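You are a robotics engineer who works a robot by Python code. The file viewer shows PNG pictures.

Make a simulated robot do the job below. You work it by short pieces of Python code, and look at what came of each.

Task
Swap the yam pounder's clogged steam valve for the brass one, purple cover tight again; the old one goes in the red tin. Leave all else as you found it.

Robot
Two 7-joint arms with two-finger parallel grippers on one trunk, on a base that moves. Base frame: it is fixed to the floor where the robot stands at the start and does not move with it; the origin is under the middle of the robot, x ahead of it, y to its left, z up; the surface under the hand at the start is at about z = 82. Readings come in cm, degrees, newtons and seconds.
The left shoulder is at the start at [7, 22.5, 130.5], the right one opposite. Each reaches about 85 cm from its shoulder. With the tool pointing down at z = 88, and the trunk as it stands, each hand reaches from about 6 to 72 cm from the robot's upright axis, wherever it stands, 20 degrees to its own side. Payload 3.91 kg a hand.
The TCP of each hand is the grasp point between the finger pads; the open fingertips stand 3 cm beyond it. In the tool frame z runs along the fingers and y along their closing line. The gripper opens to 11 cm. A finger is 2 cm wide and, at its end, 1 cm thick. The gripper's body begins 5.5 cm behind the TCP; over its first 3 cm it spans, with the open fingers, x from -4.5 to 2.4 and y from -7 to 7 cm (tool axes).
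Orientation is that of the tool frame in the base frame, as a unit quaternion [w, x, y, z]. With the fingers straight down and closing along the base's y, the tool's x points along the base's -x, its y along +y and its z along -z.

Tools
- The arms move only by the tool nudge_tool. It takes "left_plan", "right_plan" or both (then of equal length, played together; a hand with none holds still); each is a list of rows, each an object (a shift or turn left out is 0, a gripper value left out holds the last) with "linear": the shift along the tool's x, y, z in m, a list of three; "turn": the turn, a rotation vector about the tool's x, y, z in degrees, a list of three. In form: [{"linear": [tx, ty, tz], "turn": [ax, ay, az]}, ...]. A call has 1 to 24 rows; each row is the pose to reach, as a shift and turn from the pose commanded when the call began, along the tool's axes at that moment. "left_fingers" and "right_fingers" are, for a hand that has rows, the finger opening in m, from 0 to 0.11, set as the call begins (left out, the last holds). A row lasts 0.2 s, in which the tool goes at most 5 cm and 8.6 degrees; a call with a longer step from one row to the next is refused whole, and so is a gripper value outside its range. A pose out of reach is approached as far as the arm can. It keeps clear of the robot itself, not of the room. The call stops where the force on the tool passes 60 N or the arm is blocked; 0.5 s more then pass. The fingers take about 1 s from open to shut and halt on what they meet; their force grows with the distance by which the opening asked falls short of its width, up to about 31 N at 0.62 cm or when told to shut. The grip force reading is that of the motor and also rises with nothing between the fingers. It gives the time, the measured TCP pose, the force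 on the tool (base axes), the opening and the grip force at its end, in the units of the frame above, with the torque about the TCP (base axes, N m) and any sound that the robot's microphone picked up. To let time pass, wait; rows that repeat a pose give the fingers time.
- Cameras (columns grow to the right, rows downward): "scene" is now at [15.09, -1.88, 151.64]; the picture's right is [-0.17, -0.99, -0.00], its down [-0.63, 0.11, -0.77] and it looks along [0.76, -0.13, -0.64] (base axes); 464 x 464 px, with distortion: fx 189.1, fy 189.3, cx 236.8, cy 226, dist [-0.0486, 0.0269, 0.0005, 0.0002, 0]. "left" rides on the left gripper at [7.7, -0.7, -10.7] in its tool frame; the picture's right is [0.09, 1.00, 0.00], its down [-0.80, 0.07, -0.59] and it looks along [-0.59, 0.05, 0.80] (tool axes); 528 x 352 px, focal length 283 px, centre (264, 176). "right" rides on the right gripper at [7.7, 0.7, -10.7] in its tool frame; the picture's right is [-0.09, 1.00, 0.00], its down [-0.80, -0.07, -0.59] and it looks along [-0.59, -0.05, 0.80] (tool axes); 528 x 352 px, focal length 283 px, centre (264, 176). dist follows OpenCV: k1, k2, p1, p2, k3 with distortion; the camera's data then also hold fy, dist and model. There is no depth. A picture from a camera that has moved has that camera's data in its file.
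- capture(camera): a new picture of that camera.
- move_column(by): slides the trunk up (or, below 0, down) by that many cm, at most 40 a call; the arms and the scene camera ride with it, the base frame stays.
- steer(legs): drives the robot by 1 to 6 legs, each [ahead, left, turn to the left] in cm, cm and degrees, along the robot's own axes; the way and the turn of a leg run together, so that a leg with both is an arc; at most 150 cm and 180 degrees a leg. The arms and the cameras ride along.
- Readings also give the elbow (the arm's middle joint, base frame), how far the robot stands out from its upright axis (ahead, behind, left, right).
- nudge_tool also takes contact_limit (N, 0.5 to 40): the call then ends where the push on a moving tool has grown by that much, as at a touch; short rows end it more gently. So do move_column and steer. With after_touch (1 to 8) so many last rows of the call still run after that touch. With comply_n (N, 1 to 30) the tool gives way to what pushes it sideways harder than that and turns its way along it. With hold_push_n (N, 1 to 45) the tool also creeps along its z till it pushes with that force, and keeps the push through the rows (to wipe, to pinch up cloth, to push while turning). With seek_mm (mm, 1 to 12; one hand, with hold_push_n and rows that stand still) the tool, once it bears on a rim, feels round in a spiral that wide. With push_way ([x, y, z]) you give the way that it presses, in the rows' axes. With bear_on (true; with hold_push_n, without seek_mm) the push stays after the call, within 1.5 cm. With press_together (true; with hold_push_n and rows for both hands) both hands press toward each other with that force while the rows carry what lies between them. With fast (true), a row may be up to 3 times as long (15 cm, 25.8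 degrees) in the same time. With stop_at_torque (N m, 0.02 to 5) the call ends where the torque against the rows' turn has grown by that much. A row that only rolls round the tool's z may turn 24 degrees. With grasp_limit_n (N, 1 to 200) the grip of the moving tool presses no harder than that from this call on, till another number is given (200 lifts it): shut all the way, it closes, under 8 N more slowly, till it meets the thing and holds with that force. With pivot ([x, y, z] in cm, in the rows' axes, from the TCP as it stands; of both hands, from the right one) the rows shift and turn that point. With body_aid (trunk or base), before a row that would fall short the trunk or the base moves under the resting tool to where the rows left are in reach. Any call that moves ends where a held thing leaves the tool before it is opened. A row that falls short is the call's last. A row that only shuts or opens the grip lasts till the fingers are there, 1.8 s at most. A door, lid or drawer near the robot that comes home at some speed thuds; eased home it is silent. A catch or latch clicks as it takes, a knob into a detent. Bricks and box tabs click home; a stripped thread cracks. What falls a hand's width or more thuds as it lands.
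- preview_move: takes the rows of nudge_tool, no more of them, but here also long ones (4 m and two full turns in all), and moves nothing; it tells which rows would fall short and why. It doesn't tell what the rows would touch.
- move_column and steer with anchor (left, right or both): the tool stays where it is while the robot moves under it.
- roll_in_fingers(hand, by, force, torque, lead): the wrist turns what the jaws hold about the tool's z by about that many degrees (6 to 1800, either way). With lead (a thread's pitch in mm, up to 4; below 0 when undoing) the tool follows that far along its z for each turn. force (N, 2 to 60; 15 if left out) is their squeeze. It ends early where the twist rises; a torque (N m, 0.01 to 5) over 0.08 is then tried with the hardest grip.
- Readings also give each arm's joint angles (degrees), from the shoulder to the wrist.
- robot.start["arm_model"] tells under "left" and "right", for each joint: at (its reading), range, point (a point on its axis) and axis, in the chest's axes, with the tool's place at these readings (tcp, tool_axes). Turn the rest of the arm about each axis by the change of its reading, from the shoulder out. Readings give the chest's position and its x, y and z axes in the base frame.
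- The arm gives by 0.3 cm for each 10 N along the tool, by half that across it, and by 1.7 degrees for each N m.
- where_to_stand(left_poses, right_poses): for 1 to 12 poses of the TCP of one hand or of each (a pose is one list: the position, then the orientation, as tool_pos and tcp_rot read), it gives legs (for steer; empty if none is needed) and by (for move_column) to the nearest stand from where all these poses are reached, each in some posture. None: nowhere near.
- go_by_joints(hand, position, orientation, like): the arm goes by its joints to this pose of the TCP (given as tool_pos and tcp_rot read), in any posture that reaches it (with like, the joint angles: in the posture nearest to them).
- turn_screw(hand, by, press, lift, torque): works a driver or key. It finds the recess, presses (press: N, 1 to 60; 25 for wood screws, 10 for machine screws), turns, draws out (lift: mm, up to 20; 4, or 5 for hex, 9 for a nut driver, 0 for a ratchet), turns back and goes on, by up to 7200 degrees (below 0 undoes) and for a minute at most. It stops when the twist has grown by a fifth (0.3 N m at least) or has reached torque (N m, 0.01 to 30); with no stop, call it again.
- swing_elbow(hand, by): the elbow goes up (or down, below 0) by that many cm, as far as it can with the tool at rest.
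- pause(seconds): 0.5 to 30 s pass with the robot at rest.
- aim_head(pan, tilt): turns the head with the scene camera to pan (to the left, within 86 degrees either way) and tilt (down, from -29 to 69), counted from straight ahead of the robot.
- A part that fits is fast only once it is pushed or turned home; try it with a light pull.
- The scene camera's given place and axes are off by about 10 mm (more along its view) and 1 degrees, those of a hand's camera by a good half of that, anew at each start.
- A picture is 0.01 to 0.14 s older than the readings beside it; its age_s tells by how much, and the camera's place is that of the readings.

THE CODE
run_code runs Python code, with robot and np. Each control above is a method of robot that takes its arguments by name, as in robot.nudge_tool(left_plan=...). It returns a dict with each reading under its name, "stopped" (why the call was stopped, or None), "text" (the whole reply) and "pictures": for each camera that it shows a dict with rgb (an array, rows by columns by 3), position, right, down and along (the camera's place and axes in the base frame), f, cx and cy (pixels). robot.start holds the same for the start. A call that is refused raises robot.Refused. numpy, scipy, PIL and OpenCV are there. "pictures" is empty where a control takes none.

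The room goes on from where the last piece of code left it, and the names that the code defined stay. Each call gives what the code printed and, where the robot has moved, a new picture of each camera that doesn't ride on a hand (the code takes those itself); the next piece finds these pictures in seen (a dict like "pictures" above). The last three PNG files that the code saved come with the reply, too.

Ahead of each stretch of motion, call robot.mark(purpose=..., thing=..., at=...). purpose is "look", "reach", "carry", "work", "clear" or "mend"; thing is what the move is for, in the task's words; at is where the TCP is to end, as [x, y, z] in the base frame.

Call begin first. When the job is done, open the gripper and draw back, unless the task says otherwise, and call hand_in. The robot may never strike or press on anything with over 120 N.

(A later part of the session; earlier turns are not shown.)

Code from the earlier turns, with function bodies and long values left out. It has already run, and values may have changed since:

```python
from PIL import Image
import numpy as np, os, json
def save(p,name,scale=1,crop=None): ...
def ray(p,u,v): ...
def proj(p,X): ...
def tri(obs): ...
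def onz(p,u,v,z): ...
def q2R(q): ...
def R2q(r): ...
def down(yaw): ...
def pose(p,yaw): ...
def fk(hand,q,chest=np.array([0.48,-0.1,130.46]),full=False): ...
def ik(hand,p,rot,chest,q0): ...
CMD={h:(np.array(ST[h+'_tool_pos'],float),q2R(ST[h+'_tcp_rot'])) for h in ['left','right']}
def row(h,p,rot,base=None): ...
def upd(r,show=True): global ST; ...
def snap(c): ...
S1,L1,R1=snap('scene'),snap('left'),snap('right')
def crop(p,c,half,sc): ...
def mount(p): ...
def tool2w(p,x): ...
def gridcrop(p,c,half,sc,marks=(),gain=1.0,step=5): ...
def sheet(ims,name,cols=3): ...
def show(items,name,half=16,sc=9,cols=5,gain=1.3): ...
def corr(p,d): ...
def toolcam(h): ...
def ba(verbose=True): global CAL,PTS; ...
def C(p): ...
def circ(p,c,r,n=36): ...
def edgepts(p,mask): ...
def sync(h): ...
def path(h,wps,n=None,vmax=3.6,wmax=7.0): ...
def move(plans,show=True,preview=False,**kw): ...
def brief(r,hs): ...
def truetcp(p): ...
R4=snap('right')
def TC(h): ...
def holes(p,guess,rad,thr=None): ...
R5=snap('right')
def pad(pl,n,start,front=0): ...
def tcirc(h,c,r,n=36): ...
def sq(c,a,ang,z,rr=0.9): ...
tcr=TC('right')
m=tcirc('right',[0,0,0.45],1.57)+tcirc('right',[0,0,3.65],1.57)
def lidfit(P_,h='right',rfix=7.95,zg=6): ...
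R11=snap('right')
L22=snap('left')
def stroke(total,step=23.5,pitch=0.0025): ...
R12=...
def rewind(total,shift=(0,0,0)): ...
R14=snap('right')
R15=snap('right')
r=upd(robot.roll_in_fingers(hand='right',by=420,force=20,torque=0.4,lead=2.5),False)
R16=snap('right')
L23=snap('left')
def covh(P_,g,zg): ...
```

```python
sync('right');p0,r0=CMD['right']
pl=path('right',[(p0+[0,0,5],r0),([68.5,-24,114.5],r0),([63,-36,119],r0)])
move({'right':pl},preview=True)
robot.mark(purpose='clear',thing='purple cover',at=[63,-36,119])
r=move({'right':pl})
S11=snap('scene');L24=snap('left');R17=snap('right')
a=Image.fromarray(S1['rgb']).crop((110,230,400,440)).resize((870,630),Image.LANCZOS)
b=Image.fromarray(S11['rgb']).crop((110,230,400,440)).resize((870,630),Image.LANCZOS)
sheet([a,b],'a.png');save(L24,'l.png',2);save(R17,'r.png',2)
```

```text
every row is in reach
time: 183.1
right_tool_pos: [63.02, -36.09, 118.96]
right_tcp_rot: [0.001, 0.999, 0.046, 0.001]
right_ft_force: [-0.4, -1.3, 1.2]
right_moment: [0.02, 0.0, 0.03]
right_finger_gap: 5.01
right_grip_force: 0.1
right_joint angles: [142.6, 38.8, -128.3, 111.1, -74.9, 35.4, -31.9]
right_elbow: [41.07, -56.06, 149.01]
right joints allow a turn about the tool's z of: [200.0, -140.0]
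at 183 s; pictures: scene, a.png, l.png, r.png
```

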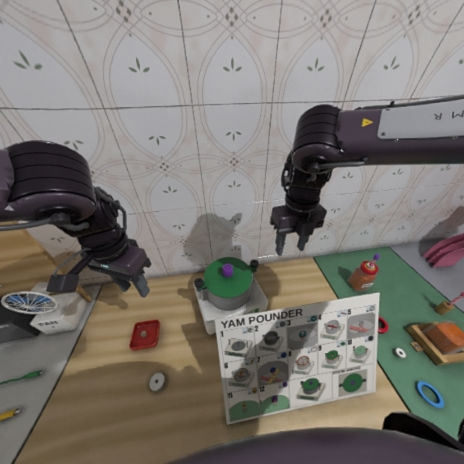

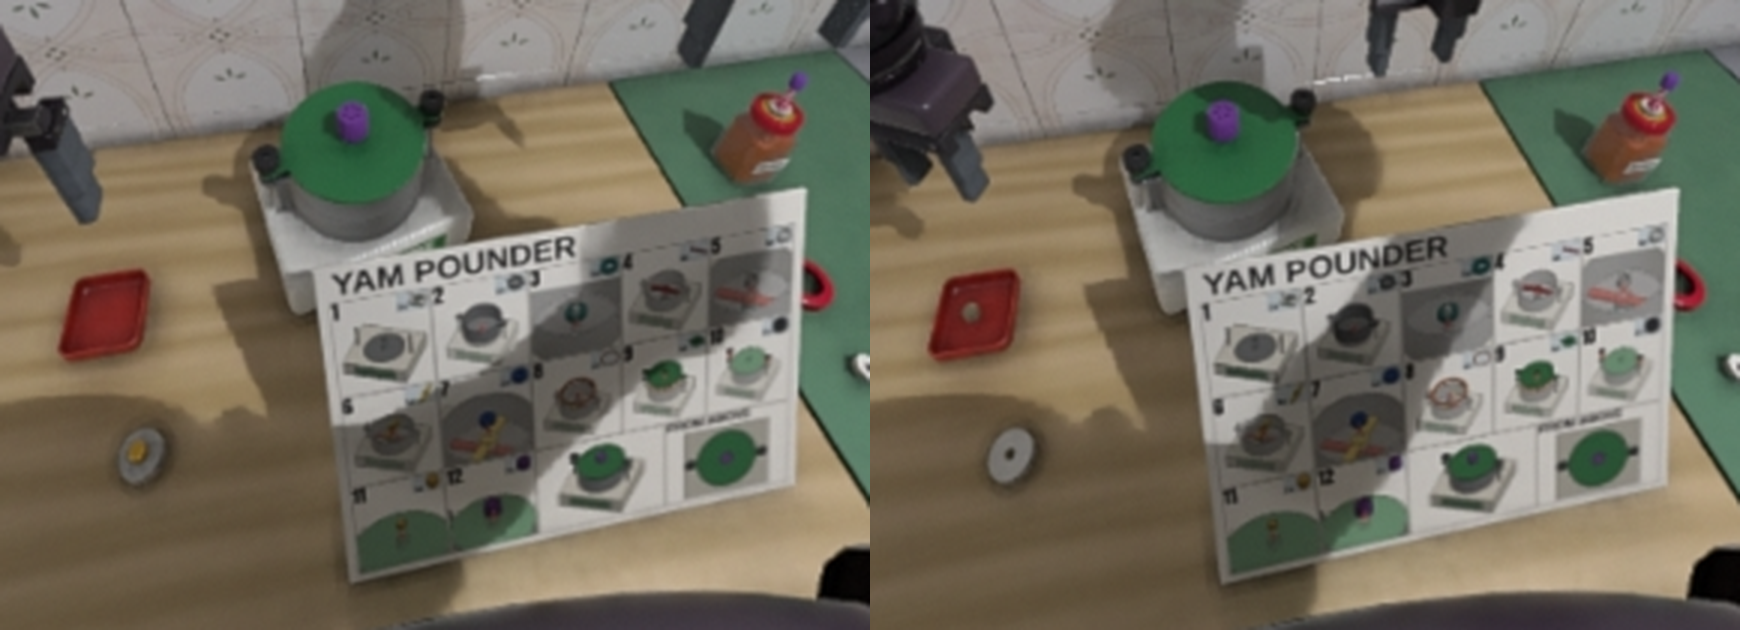

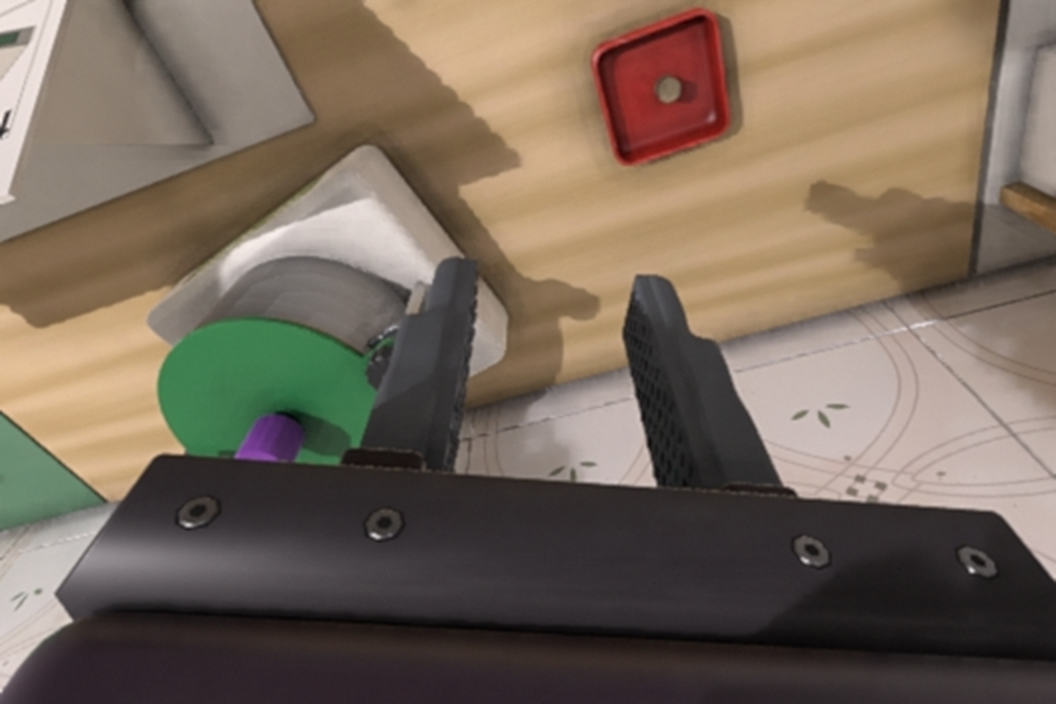

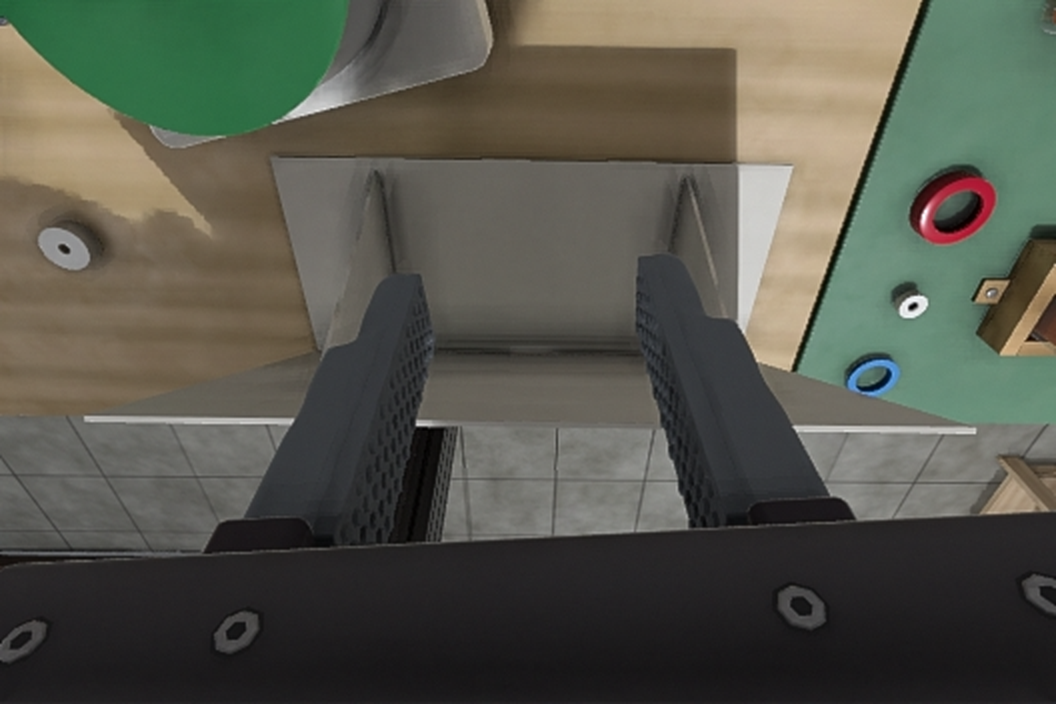

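Request:
hand_in()

```text
Handed in.
```

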